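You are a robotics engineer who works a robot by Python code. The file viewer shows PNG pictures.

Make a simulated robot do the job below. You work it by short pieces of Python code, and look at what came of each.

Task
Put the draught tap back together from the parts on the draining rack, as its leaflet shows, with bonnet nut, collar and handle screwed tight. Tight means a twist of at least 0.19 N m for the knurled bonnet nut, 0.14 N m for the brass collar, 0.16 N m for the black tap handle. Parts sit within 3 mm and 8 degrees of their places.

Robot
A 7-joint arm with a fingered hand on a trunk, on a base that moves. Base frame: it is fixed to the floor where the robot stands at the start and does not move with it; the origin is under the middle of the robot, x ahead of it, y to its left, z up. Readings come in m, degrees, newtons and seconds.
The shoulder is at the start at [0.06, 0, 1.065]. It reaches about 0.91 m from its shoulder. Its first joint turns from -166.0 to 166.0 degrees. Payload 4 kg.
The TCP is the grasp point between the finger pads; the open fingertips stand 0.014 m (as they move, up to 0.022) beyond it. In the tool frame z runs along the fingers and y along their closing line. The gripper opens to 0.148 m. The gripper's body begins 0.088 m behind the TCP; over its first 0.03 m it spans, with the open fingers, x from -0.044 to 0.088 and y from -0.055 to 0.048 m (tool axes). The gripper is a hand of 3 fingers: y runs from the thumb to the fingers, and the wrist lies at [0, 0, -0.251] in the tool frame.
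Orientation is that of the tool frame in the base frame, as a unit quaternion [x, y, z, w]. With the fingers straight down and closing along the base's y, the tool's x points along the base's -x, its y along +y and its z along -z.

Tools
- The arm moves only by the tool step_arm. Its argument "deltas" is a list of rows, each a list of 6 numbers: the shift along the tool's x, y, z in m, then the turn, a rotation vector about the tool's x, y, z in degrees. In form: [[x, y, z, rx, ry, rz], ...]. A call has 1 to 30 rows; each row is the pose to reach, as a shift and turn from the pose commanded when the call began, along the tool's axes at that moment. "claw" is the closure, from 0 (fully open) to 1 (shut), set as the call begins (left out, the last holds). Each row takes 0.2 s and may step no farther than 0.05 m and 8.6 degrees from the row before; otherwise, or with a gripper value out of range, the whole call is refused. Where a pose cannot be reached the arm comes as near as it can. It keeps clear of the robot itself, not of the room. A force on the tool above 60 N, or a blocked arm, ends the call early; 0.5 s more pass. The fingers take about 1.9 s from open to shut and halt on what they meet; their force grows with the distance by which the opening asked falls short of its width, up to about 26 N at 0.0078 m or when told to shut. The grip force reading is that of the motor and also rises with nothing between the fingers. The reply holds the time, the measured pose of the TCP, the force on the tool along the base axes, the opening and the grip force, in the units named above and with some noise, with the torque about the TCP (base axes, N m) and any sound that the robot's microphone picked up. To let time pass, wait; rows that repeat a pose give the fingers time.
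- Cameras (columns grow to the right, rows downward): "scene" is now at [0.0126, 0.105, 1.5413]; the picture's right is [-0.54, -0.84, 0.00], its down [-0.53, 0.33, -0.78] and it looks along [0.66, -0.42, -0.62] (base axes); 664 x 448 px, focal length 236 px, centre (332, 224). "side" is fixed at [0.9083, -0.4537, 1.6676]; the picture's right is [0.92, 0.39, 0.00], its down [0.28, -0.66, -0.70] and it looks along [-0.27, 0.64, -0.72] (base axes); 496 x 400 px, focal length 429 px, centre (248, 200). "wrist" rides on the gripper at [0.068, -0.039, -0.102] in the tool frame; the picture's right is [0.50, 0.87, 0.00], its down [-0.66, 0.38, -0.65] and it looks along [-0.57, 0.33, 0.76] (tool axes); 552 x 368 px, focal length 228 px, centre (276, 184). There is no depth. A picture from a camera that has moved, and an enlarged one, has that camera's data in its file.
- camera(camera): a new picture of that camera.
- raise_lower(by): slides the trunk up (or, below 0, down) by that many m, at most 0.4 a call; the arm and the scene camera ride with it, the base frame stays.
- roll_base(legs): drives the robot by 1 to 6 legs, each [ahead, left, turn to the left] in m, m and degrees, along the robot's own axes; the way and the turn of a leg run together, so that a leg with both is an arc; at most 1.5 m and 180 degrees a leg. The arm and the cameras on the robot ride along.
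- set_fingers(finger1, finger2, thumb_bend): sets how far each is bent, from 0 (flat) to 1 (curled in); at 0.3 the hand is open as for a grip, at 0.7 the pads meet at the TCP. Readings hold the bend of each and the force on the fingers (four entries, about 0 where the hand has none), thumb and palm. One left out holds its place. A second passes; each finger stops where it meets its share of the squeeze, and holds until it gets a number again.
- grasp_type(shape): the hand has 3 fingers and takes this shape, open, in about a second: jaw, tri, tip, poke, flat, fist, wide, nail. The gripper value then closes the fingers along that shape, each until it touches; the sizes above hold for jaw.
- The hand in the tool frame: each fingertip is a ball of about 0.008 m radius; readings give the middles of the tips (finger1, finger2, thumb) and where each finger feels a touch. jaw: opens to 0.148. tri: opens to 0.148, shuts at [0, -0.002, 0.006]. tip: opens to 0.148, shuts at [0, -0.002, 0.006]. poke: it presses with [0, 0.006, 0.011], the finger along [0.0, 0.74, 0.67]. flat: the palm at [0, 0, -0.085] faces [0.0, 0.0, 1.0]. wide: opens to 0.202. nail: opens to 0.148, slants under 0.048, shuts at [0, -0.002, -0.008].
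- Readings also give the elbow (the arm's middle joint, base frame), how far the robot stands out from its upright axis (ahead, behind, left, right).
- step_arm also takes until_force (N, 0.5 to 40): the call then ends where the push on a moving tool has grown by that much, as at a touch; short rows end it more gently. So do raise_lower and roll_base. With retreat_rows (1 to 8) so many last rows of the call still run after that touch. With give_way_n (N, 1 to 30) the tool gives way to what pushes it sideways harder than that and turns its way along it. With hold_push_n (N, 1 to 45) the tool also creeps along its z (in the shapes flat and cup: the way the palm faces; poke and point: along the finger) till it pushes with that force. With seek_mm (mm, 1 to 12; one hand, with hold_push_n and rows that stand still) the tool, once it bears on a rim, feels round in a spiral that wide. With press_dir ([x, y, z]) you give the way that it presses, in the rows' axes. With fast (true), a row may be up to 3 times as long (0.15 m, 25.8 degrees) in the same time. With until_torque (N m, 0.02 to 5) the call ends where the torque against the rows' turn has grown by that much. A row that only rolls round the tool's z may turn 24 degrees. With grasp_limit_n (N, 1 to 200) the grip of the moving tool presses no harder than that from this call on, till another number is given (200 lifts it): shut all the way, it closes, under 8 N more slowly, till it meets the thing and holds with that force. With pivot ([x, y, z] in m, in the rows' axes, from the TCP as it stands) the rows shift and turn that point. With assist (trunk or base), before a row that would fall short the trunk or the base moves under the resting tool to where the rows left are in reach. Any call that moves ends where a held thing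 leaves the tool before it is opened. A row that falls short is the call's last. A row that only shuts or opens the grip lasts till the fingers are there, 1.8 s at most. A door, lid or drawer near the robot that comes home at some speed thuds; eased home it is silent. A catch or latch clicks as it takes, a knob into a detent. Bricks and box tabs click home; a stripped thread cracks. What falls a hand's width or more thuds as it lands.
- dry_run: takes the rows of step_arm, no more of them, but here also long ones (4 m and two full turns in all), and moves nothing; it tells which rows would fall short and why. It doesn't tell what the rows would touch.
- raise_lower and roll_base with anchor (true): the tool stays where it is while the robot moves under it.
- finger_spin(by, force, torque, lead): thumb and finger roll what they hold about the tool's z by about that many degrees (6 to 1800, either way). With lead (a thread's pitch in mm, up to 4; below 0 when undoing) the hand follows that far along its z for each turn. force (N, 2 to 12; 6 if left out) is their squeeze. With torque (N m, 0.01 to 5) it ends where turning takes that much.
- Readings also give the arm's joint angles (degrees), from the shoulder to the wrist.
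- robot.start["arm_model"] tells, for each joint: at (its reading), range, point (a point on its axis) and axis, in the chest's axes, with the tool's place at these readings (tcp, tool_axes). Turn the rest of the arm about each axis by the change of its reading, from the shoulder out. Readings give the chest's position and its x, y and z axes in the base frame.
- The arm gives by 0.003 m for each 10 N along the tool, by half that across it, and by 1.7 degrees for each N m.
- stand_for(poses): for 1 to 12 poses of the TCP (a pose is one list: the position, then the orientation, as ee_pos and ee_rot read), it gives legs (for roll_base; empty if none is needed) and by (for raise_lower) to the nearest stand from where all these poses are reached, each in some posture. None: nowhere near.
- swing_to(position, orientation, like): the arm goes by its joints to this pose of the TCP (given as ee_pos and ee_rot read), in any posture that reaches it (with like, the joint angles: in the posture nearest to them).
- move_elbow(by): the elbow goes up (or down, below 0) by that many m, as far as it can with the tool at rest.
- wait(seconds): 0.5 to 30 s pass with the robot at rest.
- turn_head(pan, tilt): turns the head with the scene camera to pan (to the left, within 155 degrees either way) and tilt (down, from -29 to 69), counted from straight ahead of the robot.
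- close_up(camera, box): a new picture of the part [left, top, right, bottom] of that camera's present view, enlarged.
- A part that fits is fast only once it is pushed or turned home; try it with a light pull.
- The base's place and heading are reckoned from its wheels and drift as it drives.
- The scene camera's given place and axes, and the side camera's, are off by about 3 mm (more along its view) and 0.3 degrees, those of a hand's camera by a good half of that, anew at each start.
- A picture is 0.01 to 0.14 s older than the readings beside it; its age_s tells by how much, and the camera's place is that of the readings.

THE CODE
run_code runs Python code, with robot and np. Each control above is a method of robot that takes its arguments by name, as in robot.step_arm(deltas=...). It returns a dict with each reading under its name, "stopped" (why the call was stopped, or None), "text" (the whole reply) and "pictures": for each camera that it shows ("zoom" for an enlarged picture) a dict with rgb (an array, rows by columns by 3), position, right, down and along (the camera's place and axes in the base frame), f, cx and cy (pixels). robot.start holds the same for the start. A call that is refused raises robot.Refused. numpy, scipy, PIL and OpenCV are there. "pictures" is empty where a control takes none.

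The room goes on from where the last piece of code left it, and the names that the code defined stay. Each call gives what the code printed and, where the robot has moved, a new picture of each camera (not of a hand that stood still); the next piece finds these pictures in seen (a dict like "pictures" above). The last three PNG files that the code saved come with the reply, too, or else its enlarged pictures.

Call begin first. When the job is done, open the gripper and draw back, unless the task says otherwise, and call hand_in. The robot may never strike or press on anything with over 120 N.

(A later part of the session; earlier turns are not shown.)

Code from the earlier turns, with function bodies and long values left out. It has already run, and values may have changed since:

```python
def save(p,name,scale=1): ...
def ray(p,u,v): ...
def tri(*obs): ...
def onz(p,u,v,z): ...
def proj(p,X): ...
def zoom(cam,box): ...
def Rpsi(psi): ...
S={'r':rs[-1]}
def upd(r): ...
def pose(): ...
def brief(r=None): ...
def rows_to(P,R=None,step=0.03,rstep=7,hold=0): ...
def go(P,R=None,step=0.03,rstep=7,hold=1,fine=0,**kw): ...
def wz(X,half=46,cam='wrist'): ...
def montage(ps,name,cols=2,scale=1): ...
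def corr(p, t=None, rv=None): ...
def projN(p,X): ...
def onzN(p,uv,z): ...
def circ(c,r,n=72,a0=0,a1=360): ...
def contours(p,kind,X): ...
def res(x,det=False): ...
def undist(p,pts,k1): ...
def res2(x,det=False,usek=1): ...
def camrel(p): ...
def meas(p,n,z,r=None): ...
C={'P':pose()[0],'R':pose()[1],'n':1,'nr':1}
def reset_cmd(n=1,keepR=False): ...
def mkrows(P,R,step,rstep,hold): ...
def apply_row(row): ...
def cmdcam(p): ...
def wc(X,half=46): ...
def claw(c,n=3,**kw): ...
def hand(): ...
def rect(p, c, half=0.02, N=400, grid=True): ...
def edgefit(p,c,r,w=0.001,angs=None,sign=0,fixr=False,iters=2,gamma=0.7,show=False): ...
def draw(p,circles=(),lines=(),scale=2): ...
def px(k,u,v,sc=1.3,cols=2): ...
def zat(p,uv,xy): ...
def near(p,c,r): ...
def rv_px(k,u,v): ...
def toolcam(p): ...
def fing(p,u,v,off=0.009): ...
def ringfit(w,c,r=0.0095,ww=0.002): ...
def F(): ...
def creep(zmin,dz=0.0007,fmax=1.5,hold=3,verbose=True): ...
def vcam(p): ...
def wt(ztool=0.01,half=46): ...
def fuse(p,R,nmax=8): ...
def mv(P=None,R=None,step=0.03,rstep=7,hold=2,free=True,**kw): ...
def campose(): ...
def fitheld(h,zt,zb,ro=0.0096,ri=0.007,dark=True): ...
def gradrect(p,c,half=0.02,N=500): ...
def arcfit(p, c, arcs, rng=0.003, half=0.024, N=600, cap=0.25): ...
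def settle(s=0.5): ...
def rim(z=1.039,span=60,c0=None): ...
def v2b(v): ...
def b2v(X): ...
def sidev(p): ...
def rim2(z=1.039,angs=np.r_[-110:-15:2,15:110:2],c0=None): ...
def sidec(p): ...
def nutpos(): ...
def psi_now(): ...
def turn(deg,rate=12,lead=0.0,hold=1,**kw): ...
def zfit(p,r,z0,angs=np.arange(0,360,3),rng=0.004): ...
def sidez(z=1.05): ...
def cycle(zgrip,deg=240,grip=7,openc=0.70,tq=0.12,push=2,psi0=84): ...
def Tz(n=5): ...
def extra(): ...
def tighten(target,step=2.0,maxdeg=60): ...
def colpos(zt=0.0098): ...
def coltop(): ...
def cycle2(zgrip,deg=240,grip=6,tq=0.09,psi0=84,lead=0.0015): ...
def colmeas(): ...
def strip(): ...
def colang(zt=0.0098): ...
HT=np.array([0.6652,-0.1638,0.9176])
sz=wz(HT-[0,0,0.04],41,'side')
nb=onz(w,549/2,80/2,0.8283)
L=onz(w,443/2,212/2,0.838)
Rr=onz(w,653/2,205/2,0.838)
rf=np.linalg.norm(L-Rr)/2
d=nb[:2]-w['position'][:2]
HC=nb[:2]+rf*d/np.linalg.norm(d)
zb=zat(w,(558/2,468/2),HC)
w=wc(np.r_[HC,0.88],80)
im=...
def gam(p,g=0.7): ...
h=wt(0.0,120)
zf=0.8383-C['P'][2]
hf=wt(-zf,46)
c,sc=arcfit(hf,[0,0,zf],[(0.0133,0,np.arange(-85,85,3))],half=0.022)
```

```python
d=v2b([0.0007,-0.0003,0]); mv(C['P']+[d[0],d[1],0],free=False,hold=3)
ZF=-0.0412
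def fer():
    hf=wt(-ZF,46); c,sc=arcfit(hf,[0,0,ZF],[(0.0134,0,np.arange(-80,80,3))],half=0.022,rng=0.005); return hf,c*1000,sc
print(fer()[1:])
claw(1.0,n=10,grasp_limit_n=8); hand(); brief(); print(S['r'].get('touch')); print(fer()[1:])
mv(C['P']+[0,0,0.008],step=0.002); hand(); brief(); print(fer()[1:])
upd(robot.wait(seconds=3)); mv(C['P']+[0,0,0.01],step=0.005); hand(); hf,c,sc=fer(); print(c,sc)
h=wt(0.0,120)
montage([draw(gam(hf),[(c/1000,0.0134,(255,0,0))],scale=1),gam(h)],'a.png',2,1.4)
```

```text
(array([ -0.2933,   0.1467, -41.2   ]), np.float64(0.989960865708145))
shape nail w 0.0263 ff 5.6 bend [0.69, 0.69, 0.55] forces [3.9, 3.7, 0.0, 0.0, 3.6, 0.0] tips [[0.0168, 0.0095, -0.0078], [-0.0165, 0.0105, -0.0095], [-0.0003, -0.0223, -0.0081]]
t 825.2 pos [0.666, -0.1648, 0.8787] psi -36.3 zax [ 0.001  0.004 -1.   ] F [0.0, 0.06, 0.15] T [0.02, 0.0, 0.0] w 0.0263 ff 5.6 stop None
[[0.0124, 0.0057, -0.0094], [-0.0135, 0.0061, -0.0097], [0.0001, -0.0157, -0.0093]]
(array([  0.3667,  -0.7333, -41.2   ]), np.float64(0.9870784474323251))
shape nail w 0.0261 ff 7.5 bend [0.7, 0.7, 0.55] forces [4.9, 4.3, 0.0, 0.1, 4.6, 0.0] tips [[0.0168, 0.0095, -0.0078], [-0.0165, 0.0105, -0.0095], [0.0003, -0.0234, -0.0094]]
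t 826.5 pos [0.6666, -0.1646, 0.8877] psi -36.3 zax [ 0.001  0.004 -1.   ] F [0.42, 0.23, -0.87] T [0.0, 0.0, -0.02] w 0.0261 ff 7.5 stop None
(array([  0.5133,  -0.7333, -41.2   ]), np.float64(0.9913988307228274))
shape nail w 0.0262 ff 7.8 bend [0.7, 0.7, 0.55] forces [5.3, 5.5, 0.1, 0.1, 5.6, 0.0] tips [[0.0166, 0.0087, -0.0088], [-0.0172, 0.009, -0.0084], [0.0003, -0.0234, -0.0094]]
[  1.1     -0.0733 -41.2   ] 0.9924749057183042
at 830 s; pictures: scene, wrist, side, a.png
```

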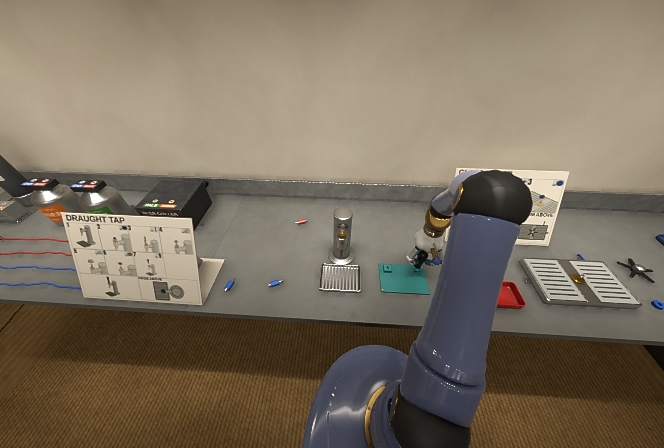

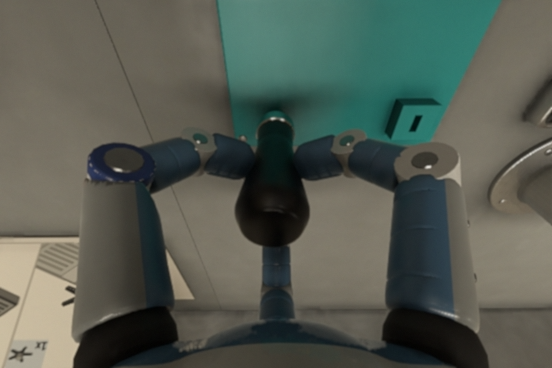

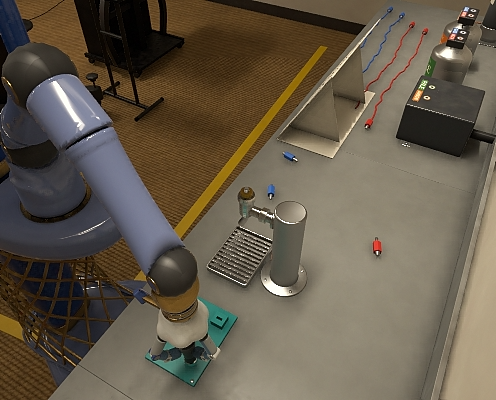

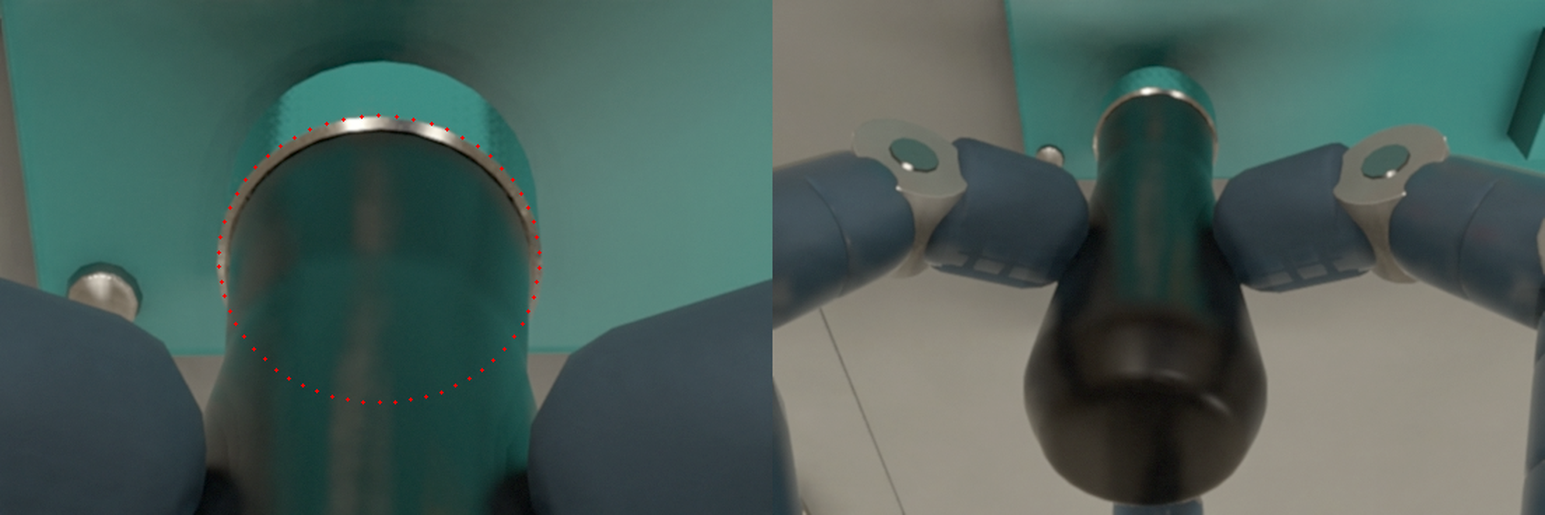

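```python
mv([0.666,-0.163,1.00],step=0.012); print(fer()[1:])
mv([0.666,-0.12,1.145],Rpsi(-36),step=0.012); print(fer()[1:])
mv([0.6625,0.118,1.145],Rpsi(-36),step=0.012); settle(); hand()
mv([0.6625,0.118,1.125],Rpsi(-36),step=0.005); settle(); brief()
hf,c,sc=fer(); print(c,sc)
h=wt(0.058,46); sz=sidez(1.08)
save(gam(h),'a.png',2); save(gam(sz),'b.png',2)
```

```text
(array([  0.44  ,  -0.2933, -41.2   ]), np.float64(0.9785887665727363))
(array([  1.76,  -0.22, -41.2 ]), np.float64(0.9696296048297923))
shape nail w 0.026 ff 8.6 bend [0.7, 0.7, 0.55] forces [5.3, 5.4, 0.0, 0.0, 5.8, 0.0] tips [[0.0166, 0.0087, -0.0088], [-0.0172, 0.009, -0.0084], [-0.0003, -0.0218, -0.0088]]
t 843.1 pos [0.6627, 0.1187, 1.1239] psi -36.3 zax [ 0.001  0.004 -1.   ] F [-0.12, 0.0, -0.55] T [0.04, 0.0, 0.01] w 0.0261 ff 8.2 stop None
[  2.0533  -0.2933 -41.2   ] 0.9723206862016988
at 843 s; pictures: scene, wrist, side, a.png, b.png
```

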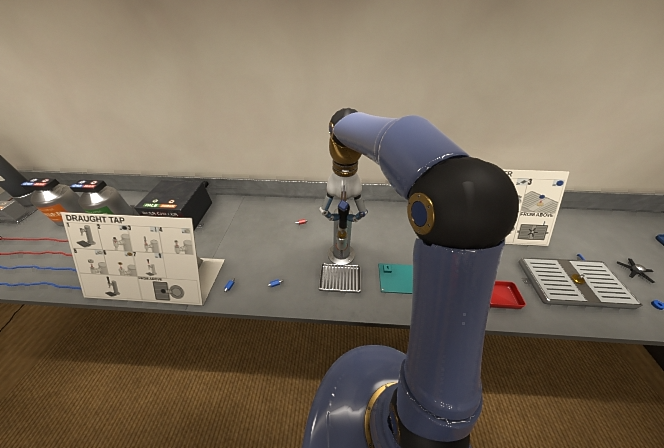

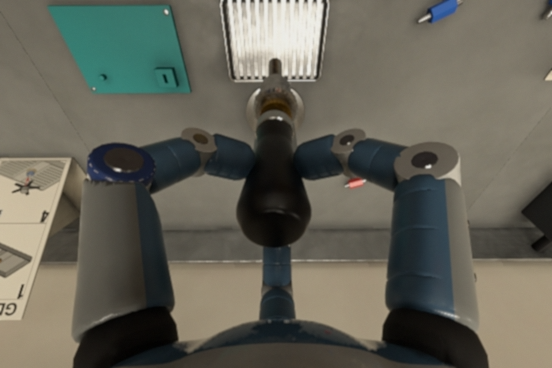

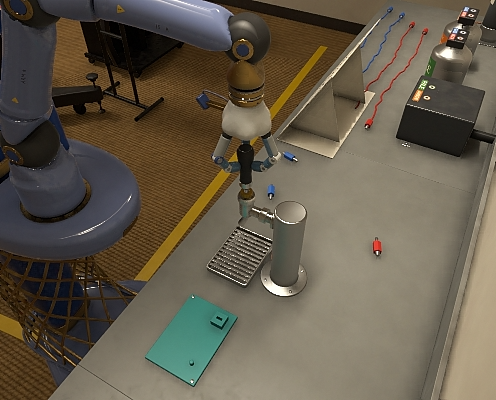

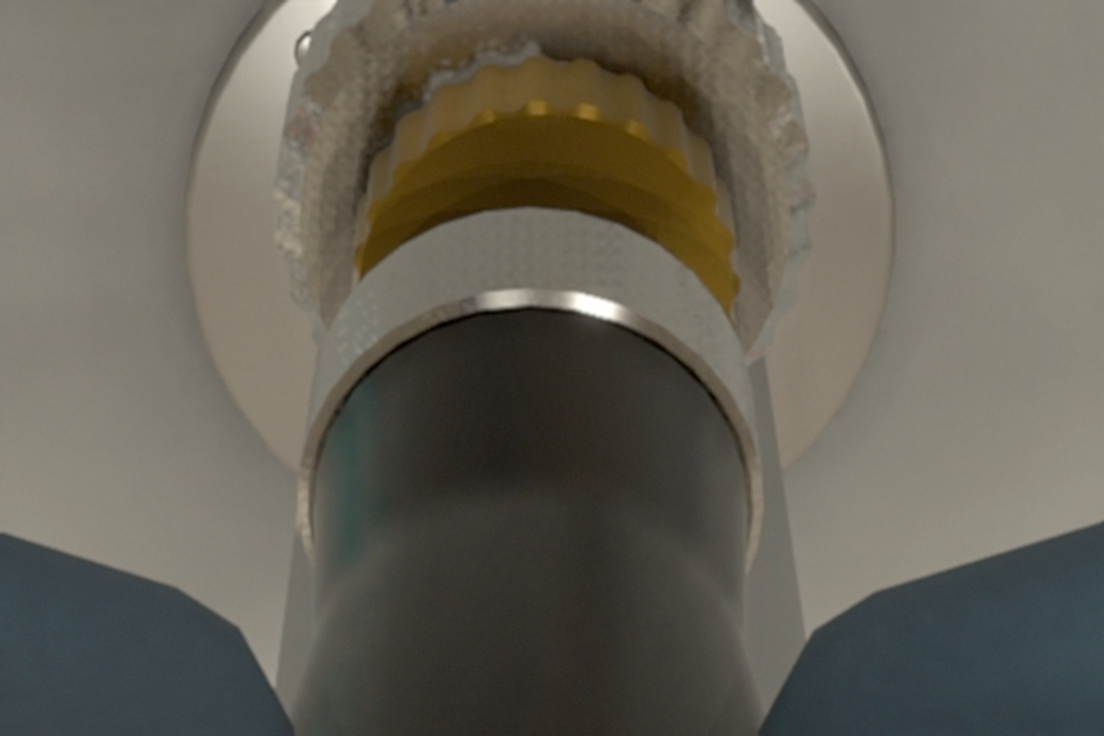

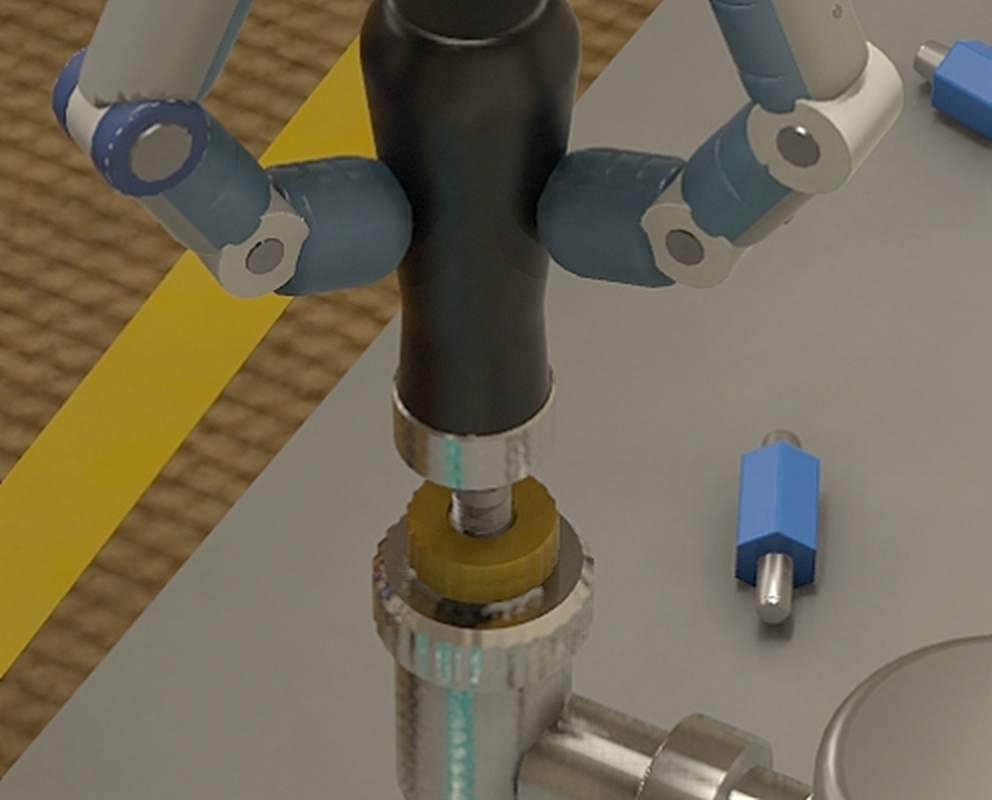

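```python
mv(C['P']+[0.001,0.0009,-0.009],step=0.003,free=False); settle(); brief()
h=wt(0.058,46); sz=sidez(1.08)
montage([gam(h),gam(sz)],'a.png',2,1.6)
```

```text
t 844.9 pos [0.6629, 0.1192, 1.1166] psi -36.3 zax [ 0.001  0.004 -1.   ] F [0.04, -0.18, -0.81] T [0.04, 0.0, -0.04] w 0.0265 ff 8.0 stop None
at 845 s; pictures: scene, wrist, side, a.png
```

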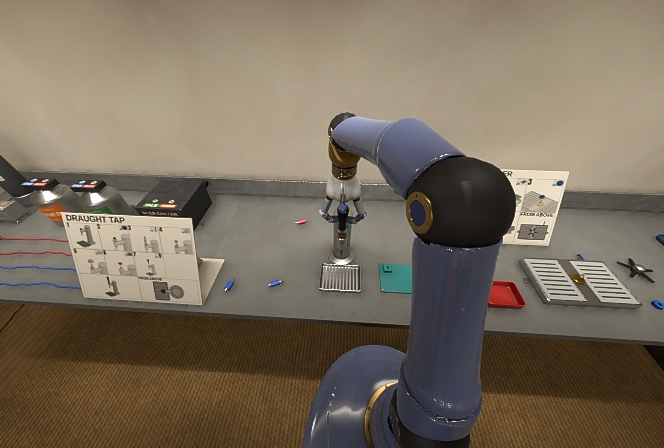

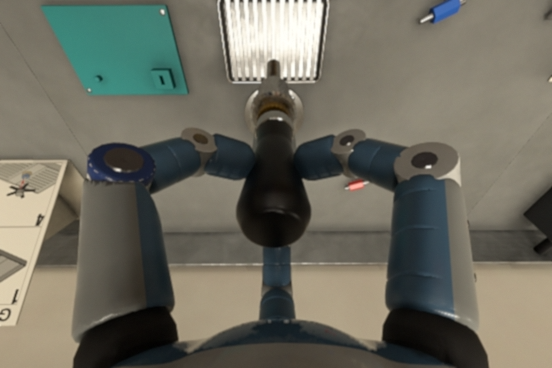

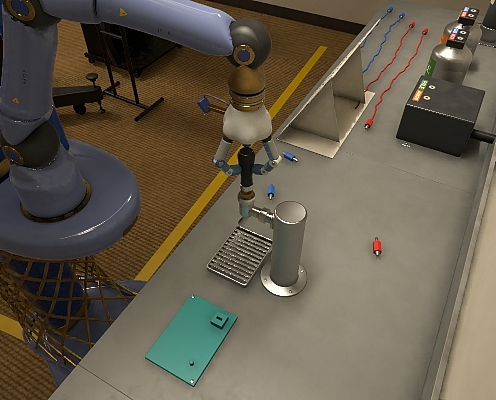

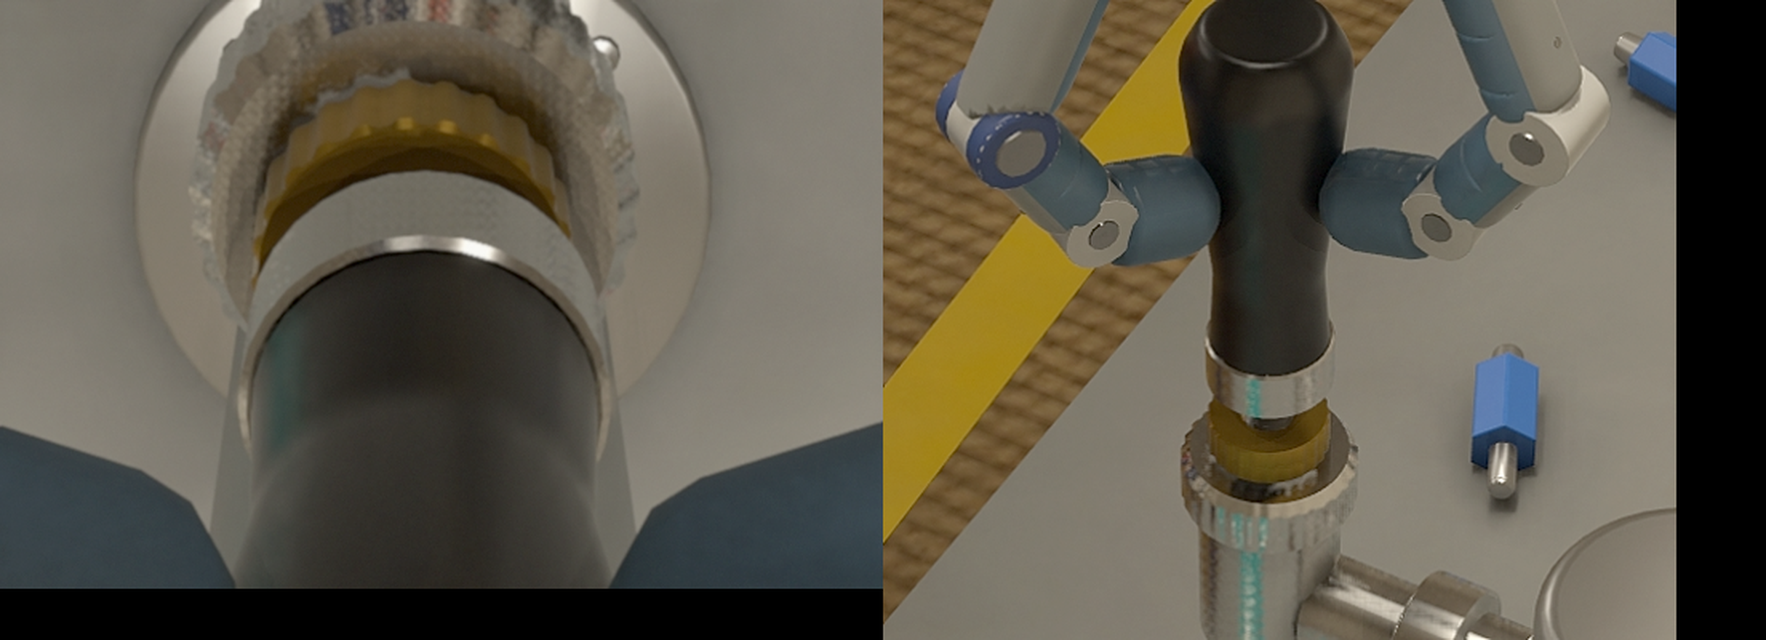

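```python
mv(C['P']+[0.0,-0.0005,-0.001],free=False)
creep(1.102,dz=0.0008,fmax=1.5,hold=2); settle(); brief()
h=wt(0.058,46); sz=sidez(1.08)
montage([gam(h),gam(sz)],'a.png',2,1.6)
```

```text
z 1.1140 [0.6642, 0.119, 1.1129] [-0.35  0.12 -0.65] [5.5, 6.1, 0.1, 0.0, 6.1, 0.0] 0.0265
z 1.1132 [0.6631, 0.1183, 1.1118] [-0.33  0.19 -1.54] [5.8, 5.3, 0.0, 0.0, 6.5, 0.0] 0.0265
z 1.1124 [0.6635, 0.119, 1.1118] [ 0.24  0.13 -0.55] [6.1, 5.4, 0.0, 0.1, 6.5, 0.1] 0.0266
z 1.1116 [0.6635, 0.119, 1.1118] [-0.24  0.06  0.26] [6.2, 5.4, 0.1, 0.0, 6.4, 0.1] 0.0266
z 1.1108 [0.6634, 0.1191, 1.1113] [0.5  0.13 2.37] [6.5, 5.6, 0.1, 0.1, 6.7, 0.0] 0.0267
t 849.6 pos [0.6634, 0.1191, 1.1113] psi -36.0 zax [ 0.    -0.006 -1.   ] F [-0.07, -0.13, 2.59] T [0.02, 0.02, 0.01] w 0.0267 ff 7.1 stop None
at 850 s; pictures: scene, wrist, side, a.png
```

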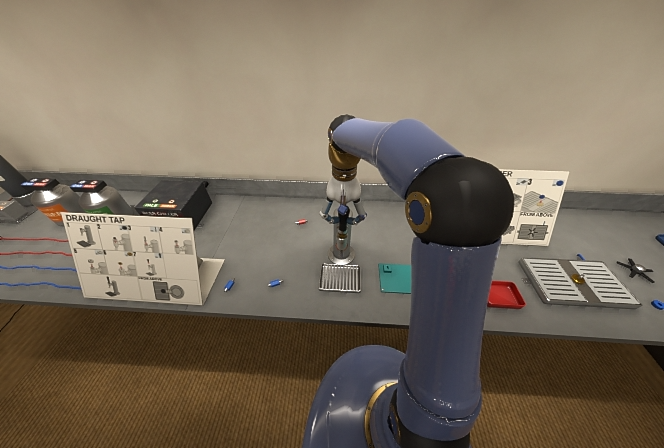

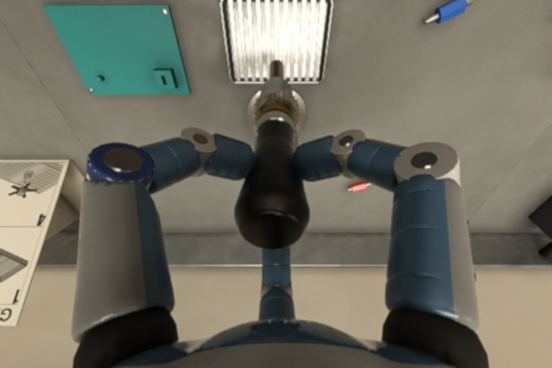

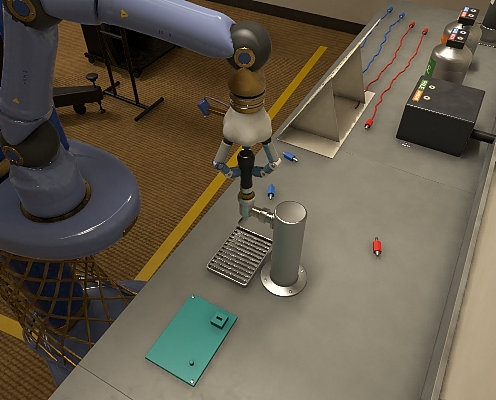

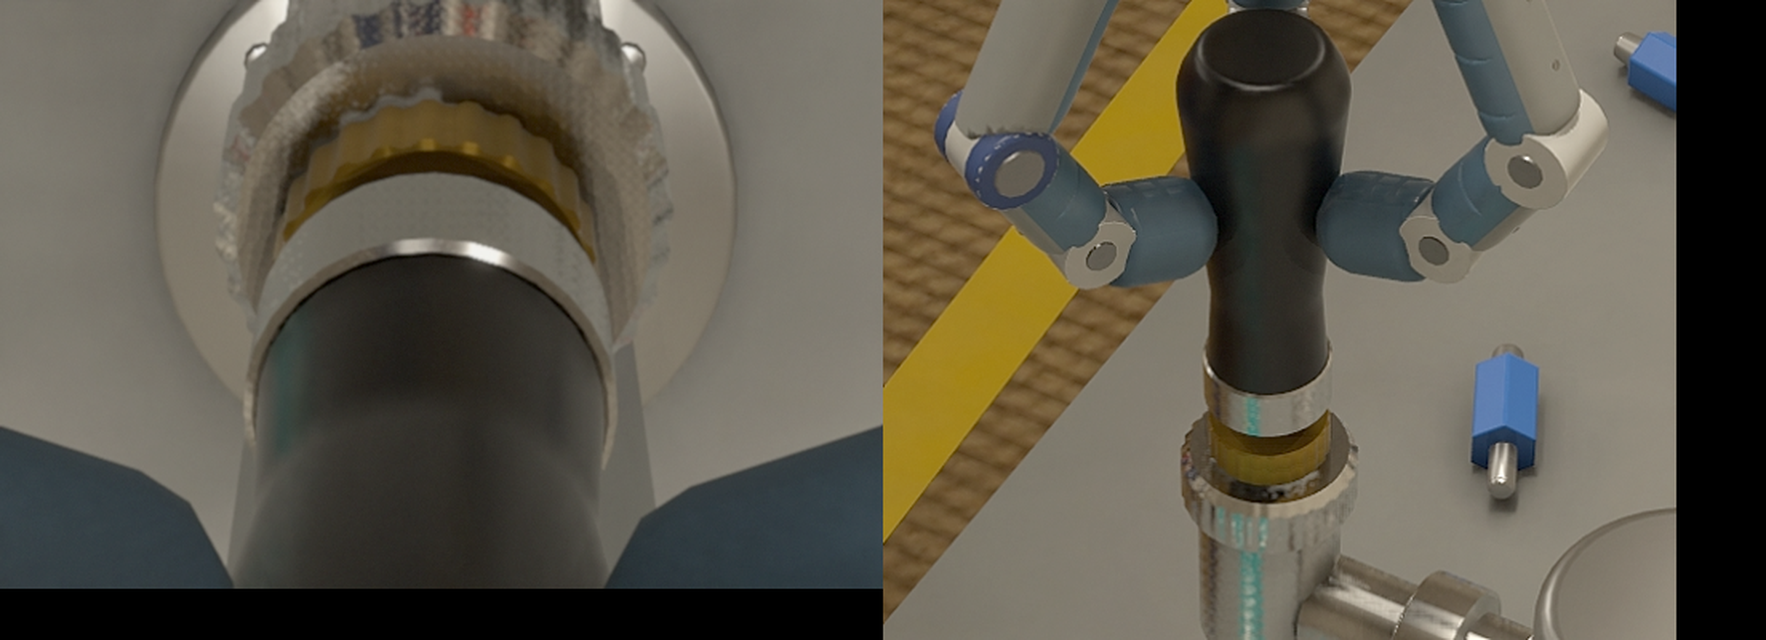

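```python
r=turn(120,rate=10,hold_push_n=2,until_torque=0.09); brief(); hand()
s1_=sidez(1.08)
r=turn(90,rate=10,hold_push_n=2,until_torque=0.09); brief(); hand()
mv(C['P']+[0,0,0.0015],free=False,hold=3); brief()
mv(C['P']+[0,0,0.001],free=False,hold=3); brief()
mv(C['P']+[0,0,0.001],free=False,hold=3); brief()
mv(C['P']+[0,0,-0.002],free=False,hold=3); brief()
h=wt(0.058,46)
montage([gam(s1_),gam(h)],'a.png',2,1.6)
```

```text
t 852.5 pos [0.6638, 0.118, 1.1105] psi -156.0 zax [-0.002 -0.    -1.   ] F [-0.1, 0.0, 0.0] T [-0.02, 0.01, 0.02] w 0.0263 ff 7.9 stop None
shape nail w 0.0263 ff 7.9 bend [0.7, 0.7, 0.55] forces [5.9, 5.5, 0.0, 0.0, 6.2, 0.0] tips [[0.0177, 0.0082, -0.0087], [-0.0168, 0.0088, -0.009], [-0.0003, -0.0218, -0.0088]]
t 854.8 pos [0.6645, 0.1185, 1.1115] psi 113.8 zax [ 0.002 -0.001 -1.   ] F [0.1, -0.1, 0.1] T [0.04, 0.0, 0.01] w 0.0267 ff 8.8 stop None
shape nail w 0.0267 ff 8.8 bend [0.7, 0.7, 0.55] forces [6.1, 5.6, 0.0, 0.1, 6.2, 0.1] tips [[0.0177, 0.0082, -0.0087], [-0.0174, 0.0088, -0.0097], [-0.0003, -0.0218, -0.0088]]
t 855.7 pos [0.6646, 0.1186, 1.1119] psi 114.1 zax [ 0.001 -0.006 -1.   ] F [-0.15, -0.6, -1.17] T [-0.02, 0.01, 0.02] w 0.0268 ff 8.0 stop None
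t 856.6 pos [0.6635, 0.1179, 1.112] psi 114.1 zax [ 0.001 -0.006 -1.   ] F [-0.11, -0.38, -3.45] T [0.03, 0.01, 0.03] w 0.0262 ff 8.0 stop None
t 857.5 pos [0.6637, 0.1186, 1.1128] psi 114.1 zax [ 0.001 -0.006 -1.   ] F [-0.21, -0.03, -3.6] T [-0.03, -0.02, 0.0] w 0.0262 ff 7.9 stop None
t 858.4 pos [0.6638, 0.1186, 1.1123] psi 114.1 zax [ 0.001 -0.006 -1.   ] F [-0.14, -0.17, -0.49] T [0.02, 0.01, 0.02] w 0.0262 ff 7.7 stop None
at 858 s; pictures: scene, wrist, side, a.png
```

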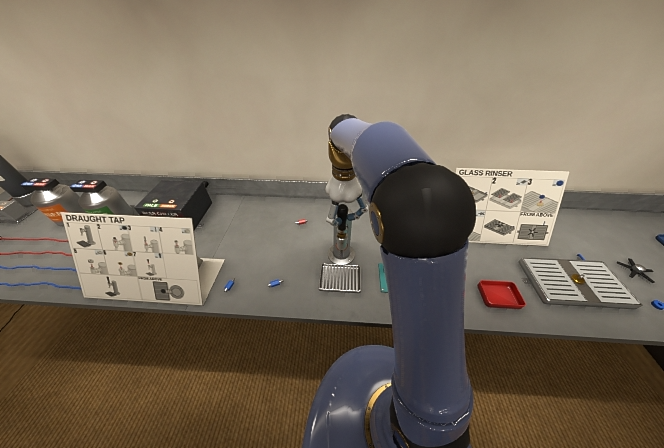

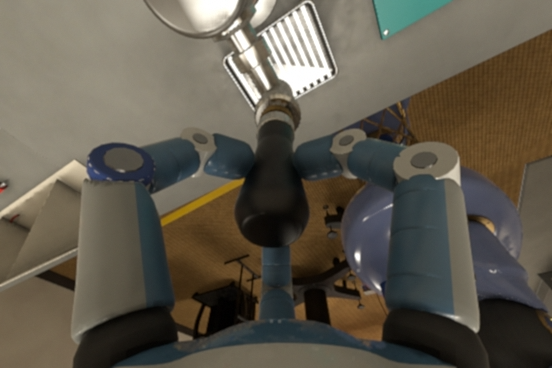

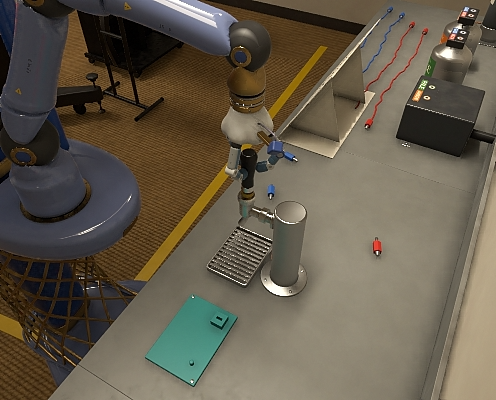

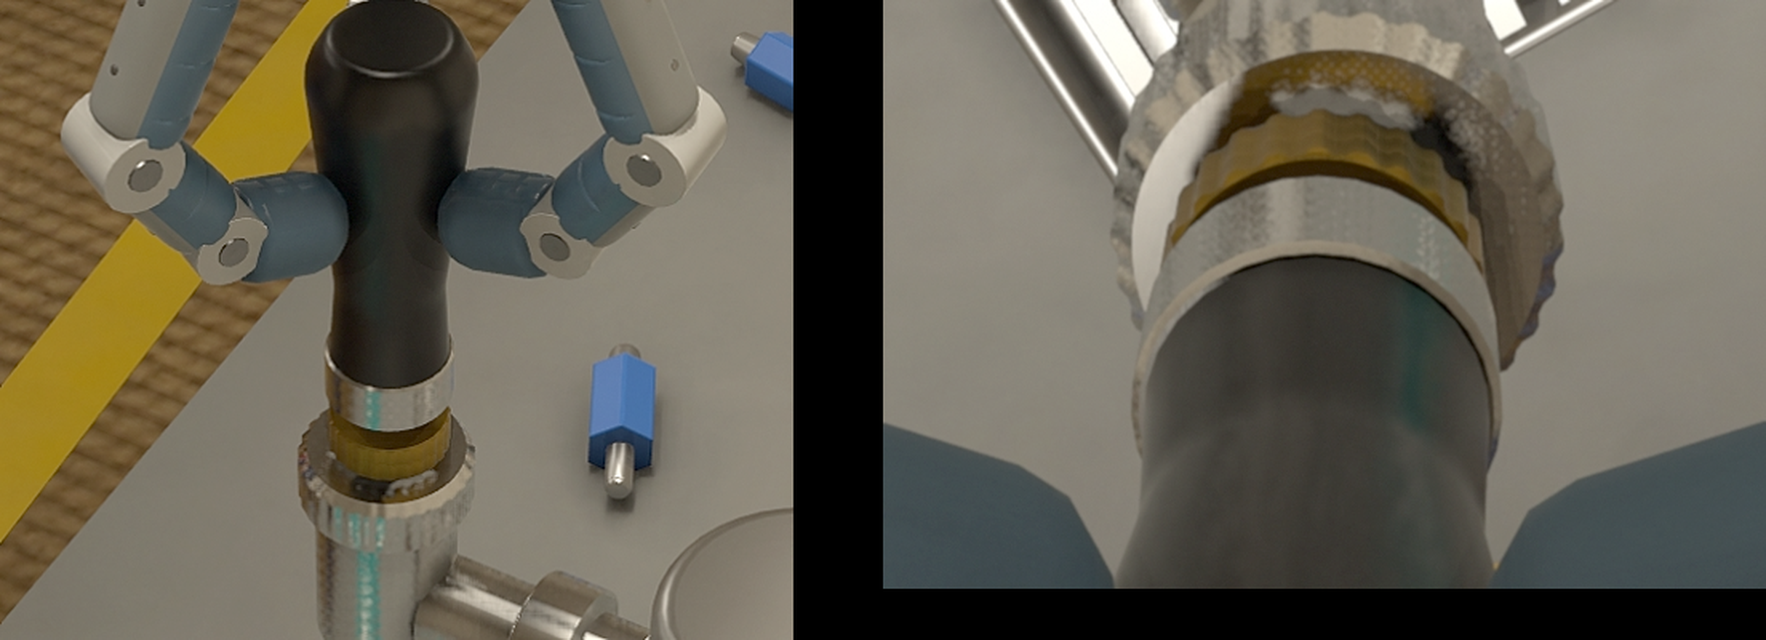

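```python
print(C['P'], psi_now())
r=robot.wait(seconds=0.5)
print(r['text'])
```

```text
[0.6635 0.1185 1.113 ] 114.08216731004666
time_s: 858.9
ee_pos: [0.6638, 0.1186, 1.1123]
ee_rot: [0.839, -0.544, 0.002, 0.002]
contact_force: [-0.1, -1.1, -0.5]
mean force: [-0.28, -0.48, -0.78]
ft_torque: [0.01, 0.03, 0.02]
gripper_width: 0.0262
finger_force: 8.2
shape: nail
bend: [0.7, 0.7, 0.55]
finger forces: [5.4, 4.7, 0.0, 0.0, 5.7, 0.0]
fingertips: [[0.0177, 0.0082, -0.0087], [-0.0176, 0.0091, -0.009], [0.0, -0.023, -0.0083]]
touch: [[0.0127, 0.006, -0.0083], [-0.0125, 0.004, -0.0098], [0.0001, -0.0174, -0.0104]]
joint angles: [-27.8, 18.7, -19.3, 89.3, 6.1, 72.9, 163.3]
elbow: [0.3487, 0.0759, 1.4222]
trunk travel left (down, up): [-0.55, 0.04]
robot x, y, heading: [0.1548, 0.0169, -0.2]
stands out: [0.598, 0.302, 0.329, 0.282]
chest position: [0.1563, 0.0197, 1.1153]
chest axes: [[1.0, -0.0028, -0.0001], [0.0028, 1.0, -0.0001], [0.0001, 0.0001, 1.0]]
head pan, tilt: [-2.0, 45.0]
at 859 s; pictures: scene, wrist, side
```

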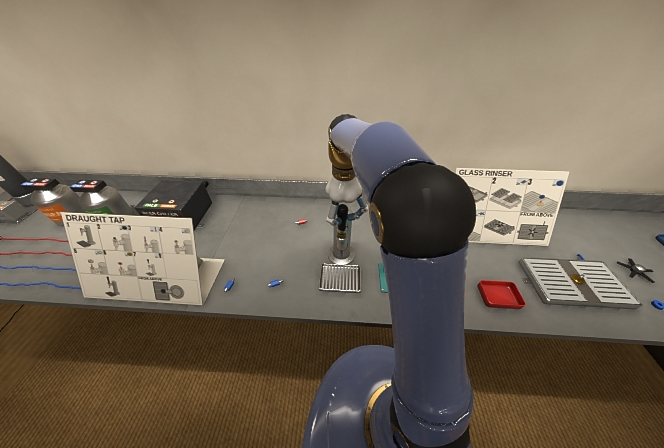

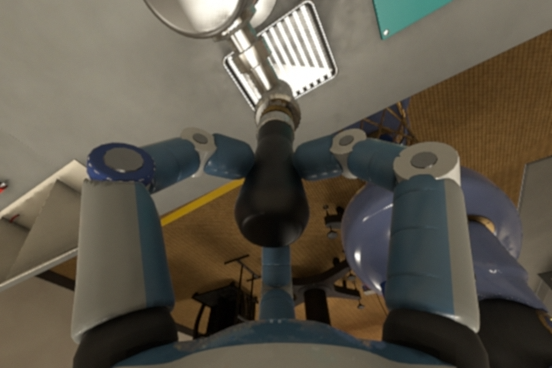

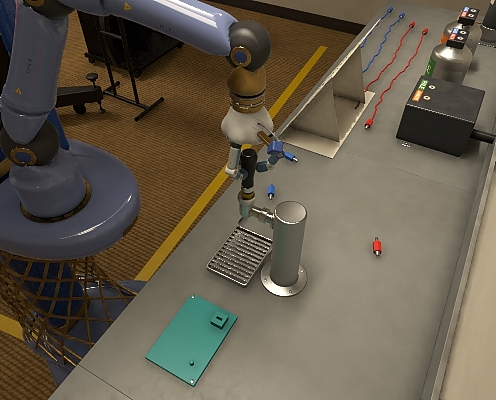

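```python
p0=sidez(1.08)
claw(0.66,n=4); brief(); print(S['r']['fingertips'], S['r']['finger forces'])
p1=sidez(1.08)
p2=wt(0.03,70)
montage([p0,p1,p2],'m.png',3,1)
```

```text
t 860.9 pos [0.6634, 0.1175, 1.1116] psi 114.1 zax [ 0.001 -0.006 -1.   ] F [0.0, -0.01, -0.08] T [0.03, -0.04, 0.0] w 0.0498 ff 0.0 stop None
[[0.0288, 0.0165, -0.007], [-0.0285, 0.0162, -0.0067], [0.0005, -0.0329, -0.0066]] [0.0, 0.0, 0.0, 0.0, 0.0, 0.1]
at 861 s; pictures: scene, wrist, side, m.png
```

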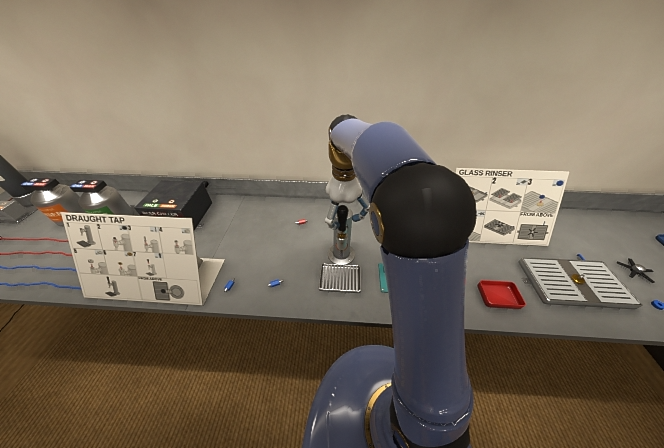

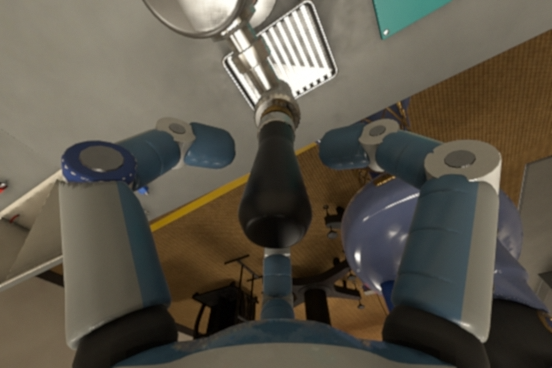

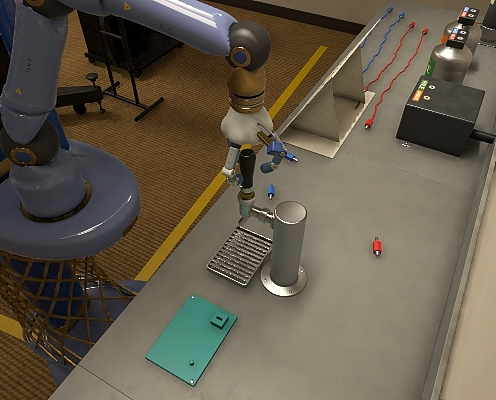

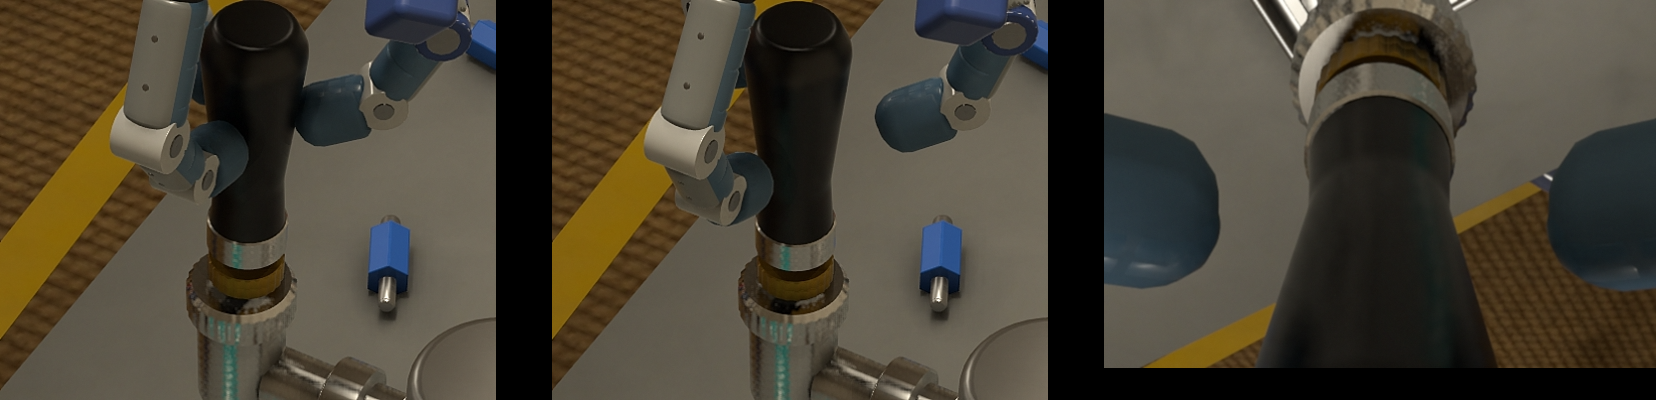

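```python
C['P'][:2]=[0.6634,0.1183]
r=cycle2(1.112,deg=240,grip=8,tq=0.09,lead=0.0015); print(extra())
p1=sidez(1.08); p2=wt(0.03,70)
montage([p1,p2],'m.png',2,1)
```

```text
grip F [-0.2   0.04 -0.08] [5.6, 6.0, 0.1, 0.1, 5.0, 0.0] 0.0261 [0.6633, 0.1177, 1.1102] [[0.0131, 0.0061, -0.0086], [-0.0126, 0.006, -0.0086], [-0.0004, -0.0161, -0.0103]]
t 872.7 pos [0.6631, 0.1188, 1.1089] psi -156.0 zax [-0.004 -0.001 -1.   ] F [-0.09, -0.19, 0.63] T [-0.02, 0.03, 0.04] w 0.0252 ff 7.9 stop None
[]
at 873 s; pictures: scene, wrist, side, m.png
```

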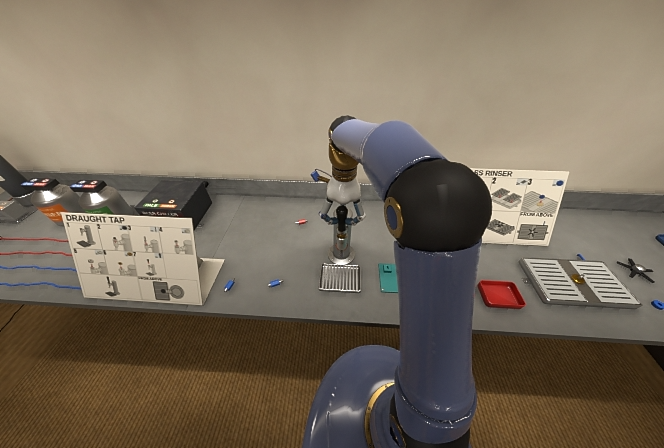

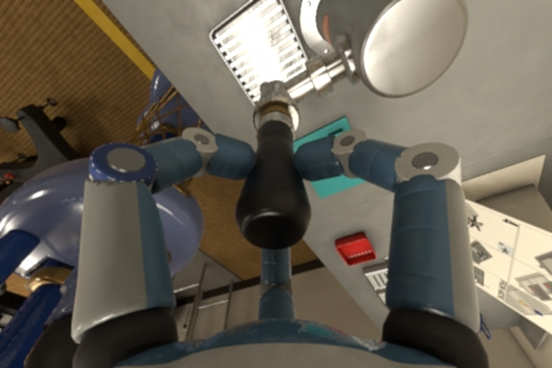

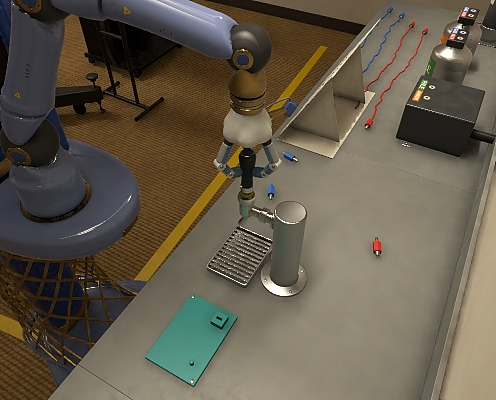

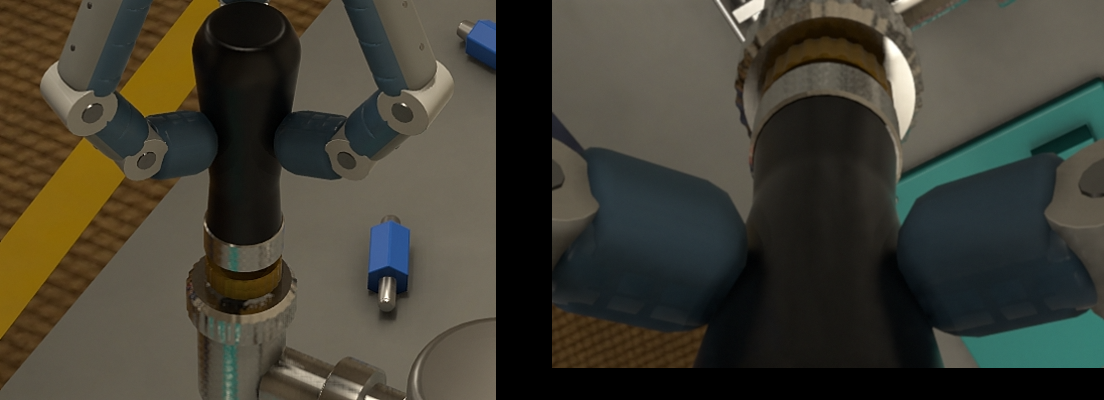

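```python
ps=[]
for k in range(2):
    z=C['P'][2]
    claw(0.67,n=4)
    r=cycle2(z,deg=240,grip=8,tq=0.09,lead=0.0015); print(extra(), C['P'])
    ps+= [sidez(1.08), wt(0.03,70)]
    if r['stopped']: break
montage(ps,'m.png',2,1)
```

```text
grip F [ 0.16  0.11 -0.18] [5.4, 5.9, 0.0, 0.1, 4.6, 0.1] 0.0261 [0.6642, 0.118, 1.1088] [[0.0129, 0.0067, -0.009], [-0.0117, 0.0055, -0.0093], [-0.0007, -0.0162, -0.0088]]
t 885.1 pos [0.6639, 0.1186, 1.108] psi -156.7 zax [-0.    -0.008 -1.   ] F [-0.22, 0.0, 2.31] T [-0.01, -0.02, 0.03] w 0.0259 ff 7.5 stop None
[] [0.6634 0.1183 1.11  ]
grip F [-0.01  0.01 -0.05] [6.1, 6.1, 0.1, 0.0, 4.6, 0.1] 0.025 [0.6642, 0.1187, 1.1071] [[0.0121, 0.0067, -0.0089], [-0.0134, 0.0069, -0.0094], [-0.001, -0.0144, -0.0095]]
t 898.6 pos [0.6639, 0.1185, 1.1075] psi -155.6 zax [-0.004  0.001 -1.   ] F [0.01, -0.09, -0.02] T [0.03, 0.03, 0.04] w 0.0249 ff 7.8 stop None
[] [0.6634 0.1183 1.109 ]
at 899 s; pictures: scene, wrist, side, m.png
```

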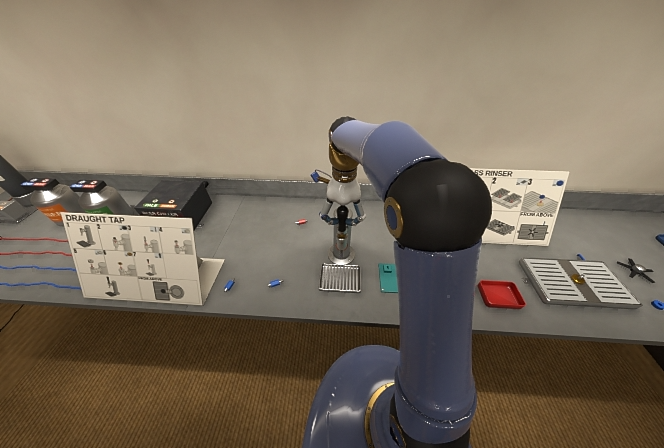

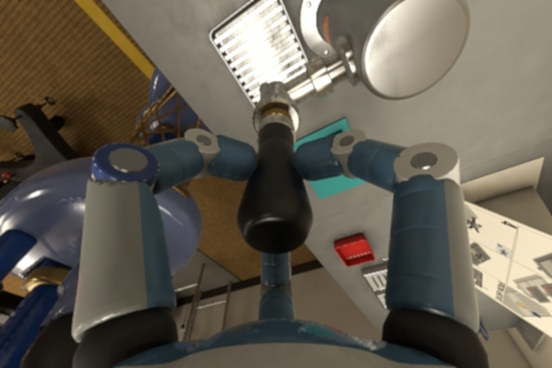

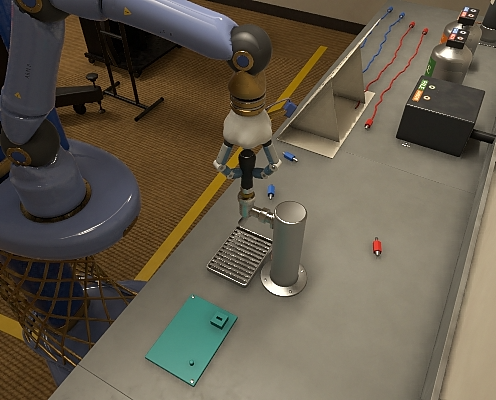

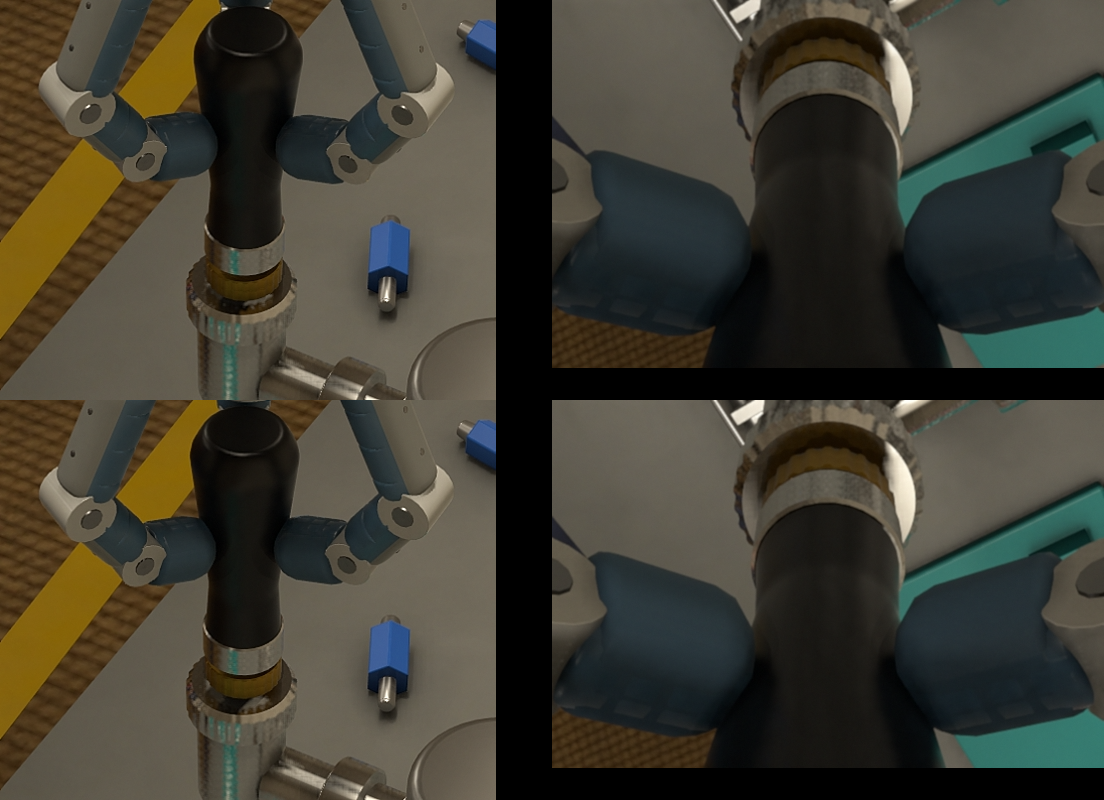

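```python
from PIL import Image
def cropz(p,box=(170,190,320,350),s=4):
    a=p['rgb'] if isinstance(p,dict) else p
    a=(255*(np.clip(a/255.,0,1)**0.6)).astype(np.uint8)
    return np.array(Image.fromarray(a).crop(box).resize(((box[2]-box[0])*s,(box[3]-box[1])*s),Image.BICUBIC))
print(type(ps[0]))
Image.fromarray(np.hstack([cropz(p1,s=3),cropz(ps[0],s=3),cropz(ps[2],s=3)])).save('c.png')
print(Tz(8), F(), S['r']['finger forces'])
```

```text
<class 'dict'>
0.025 [0.41 0.22 0.11] [6.5, 7.0, 0.0, 0.0, 5.5, 0.0]
at 901 s; pictures: scene, wrist, side, c.png
```

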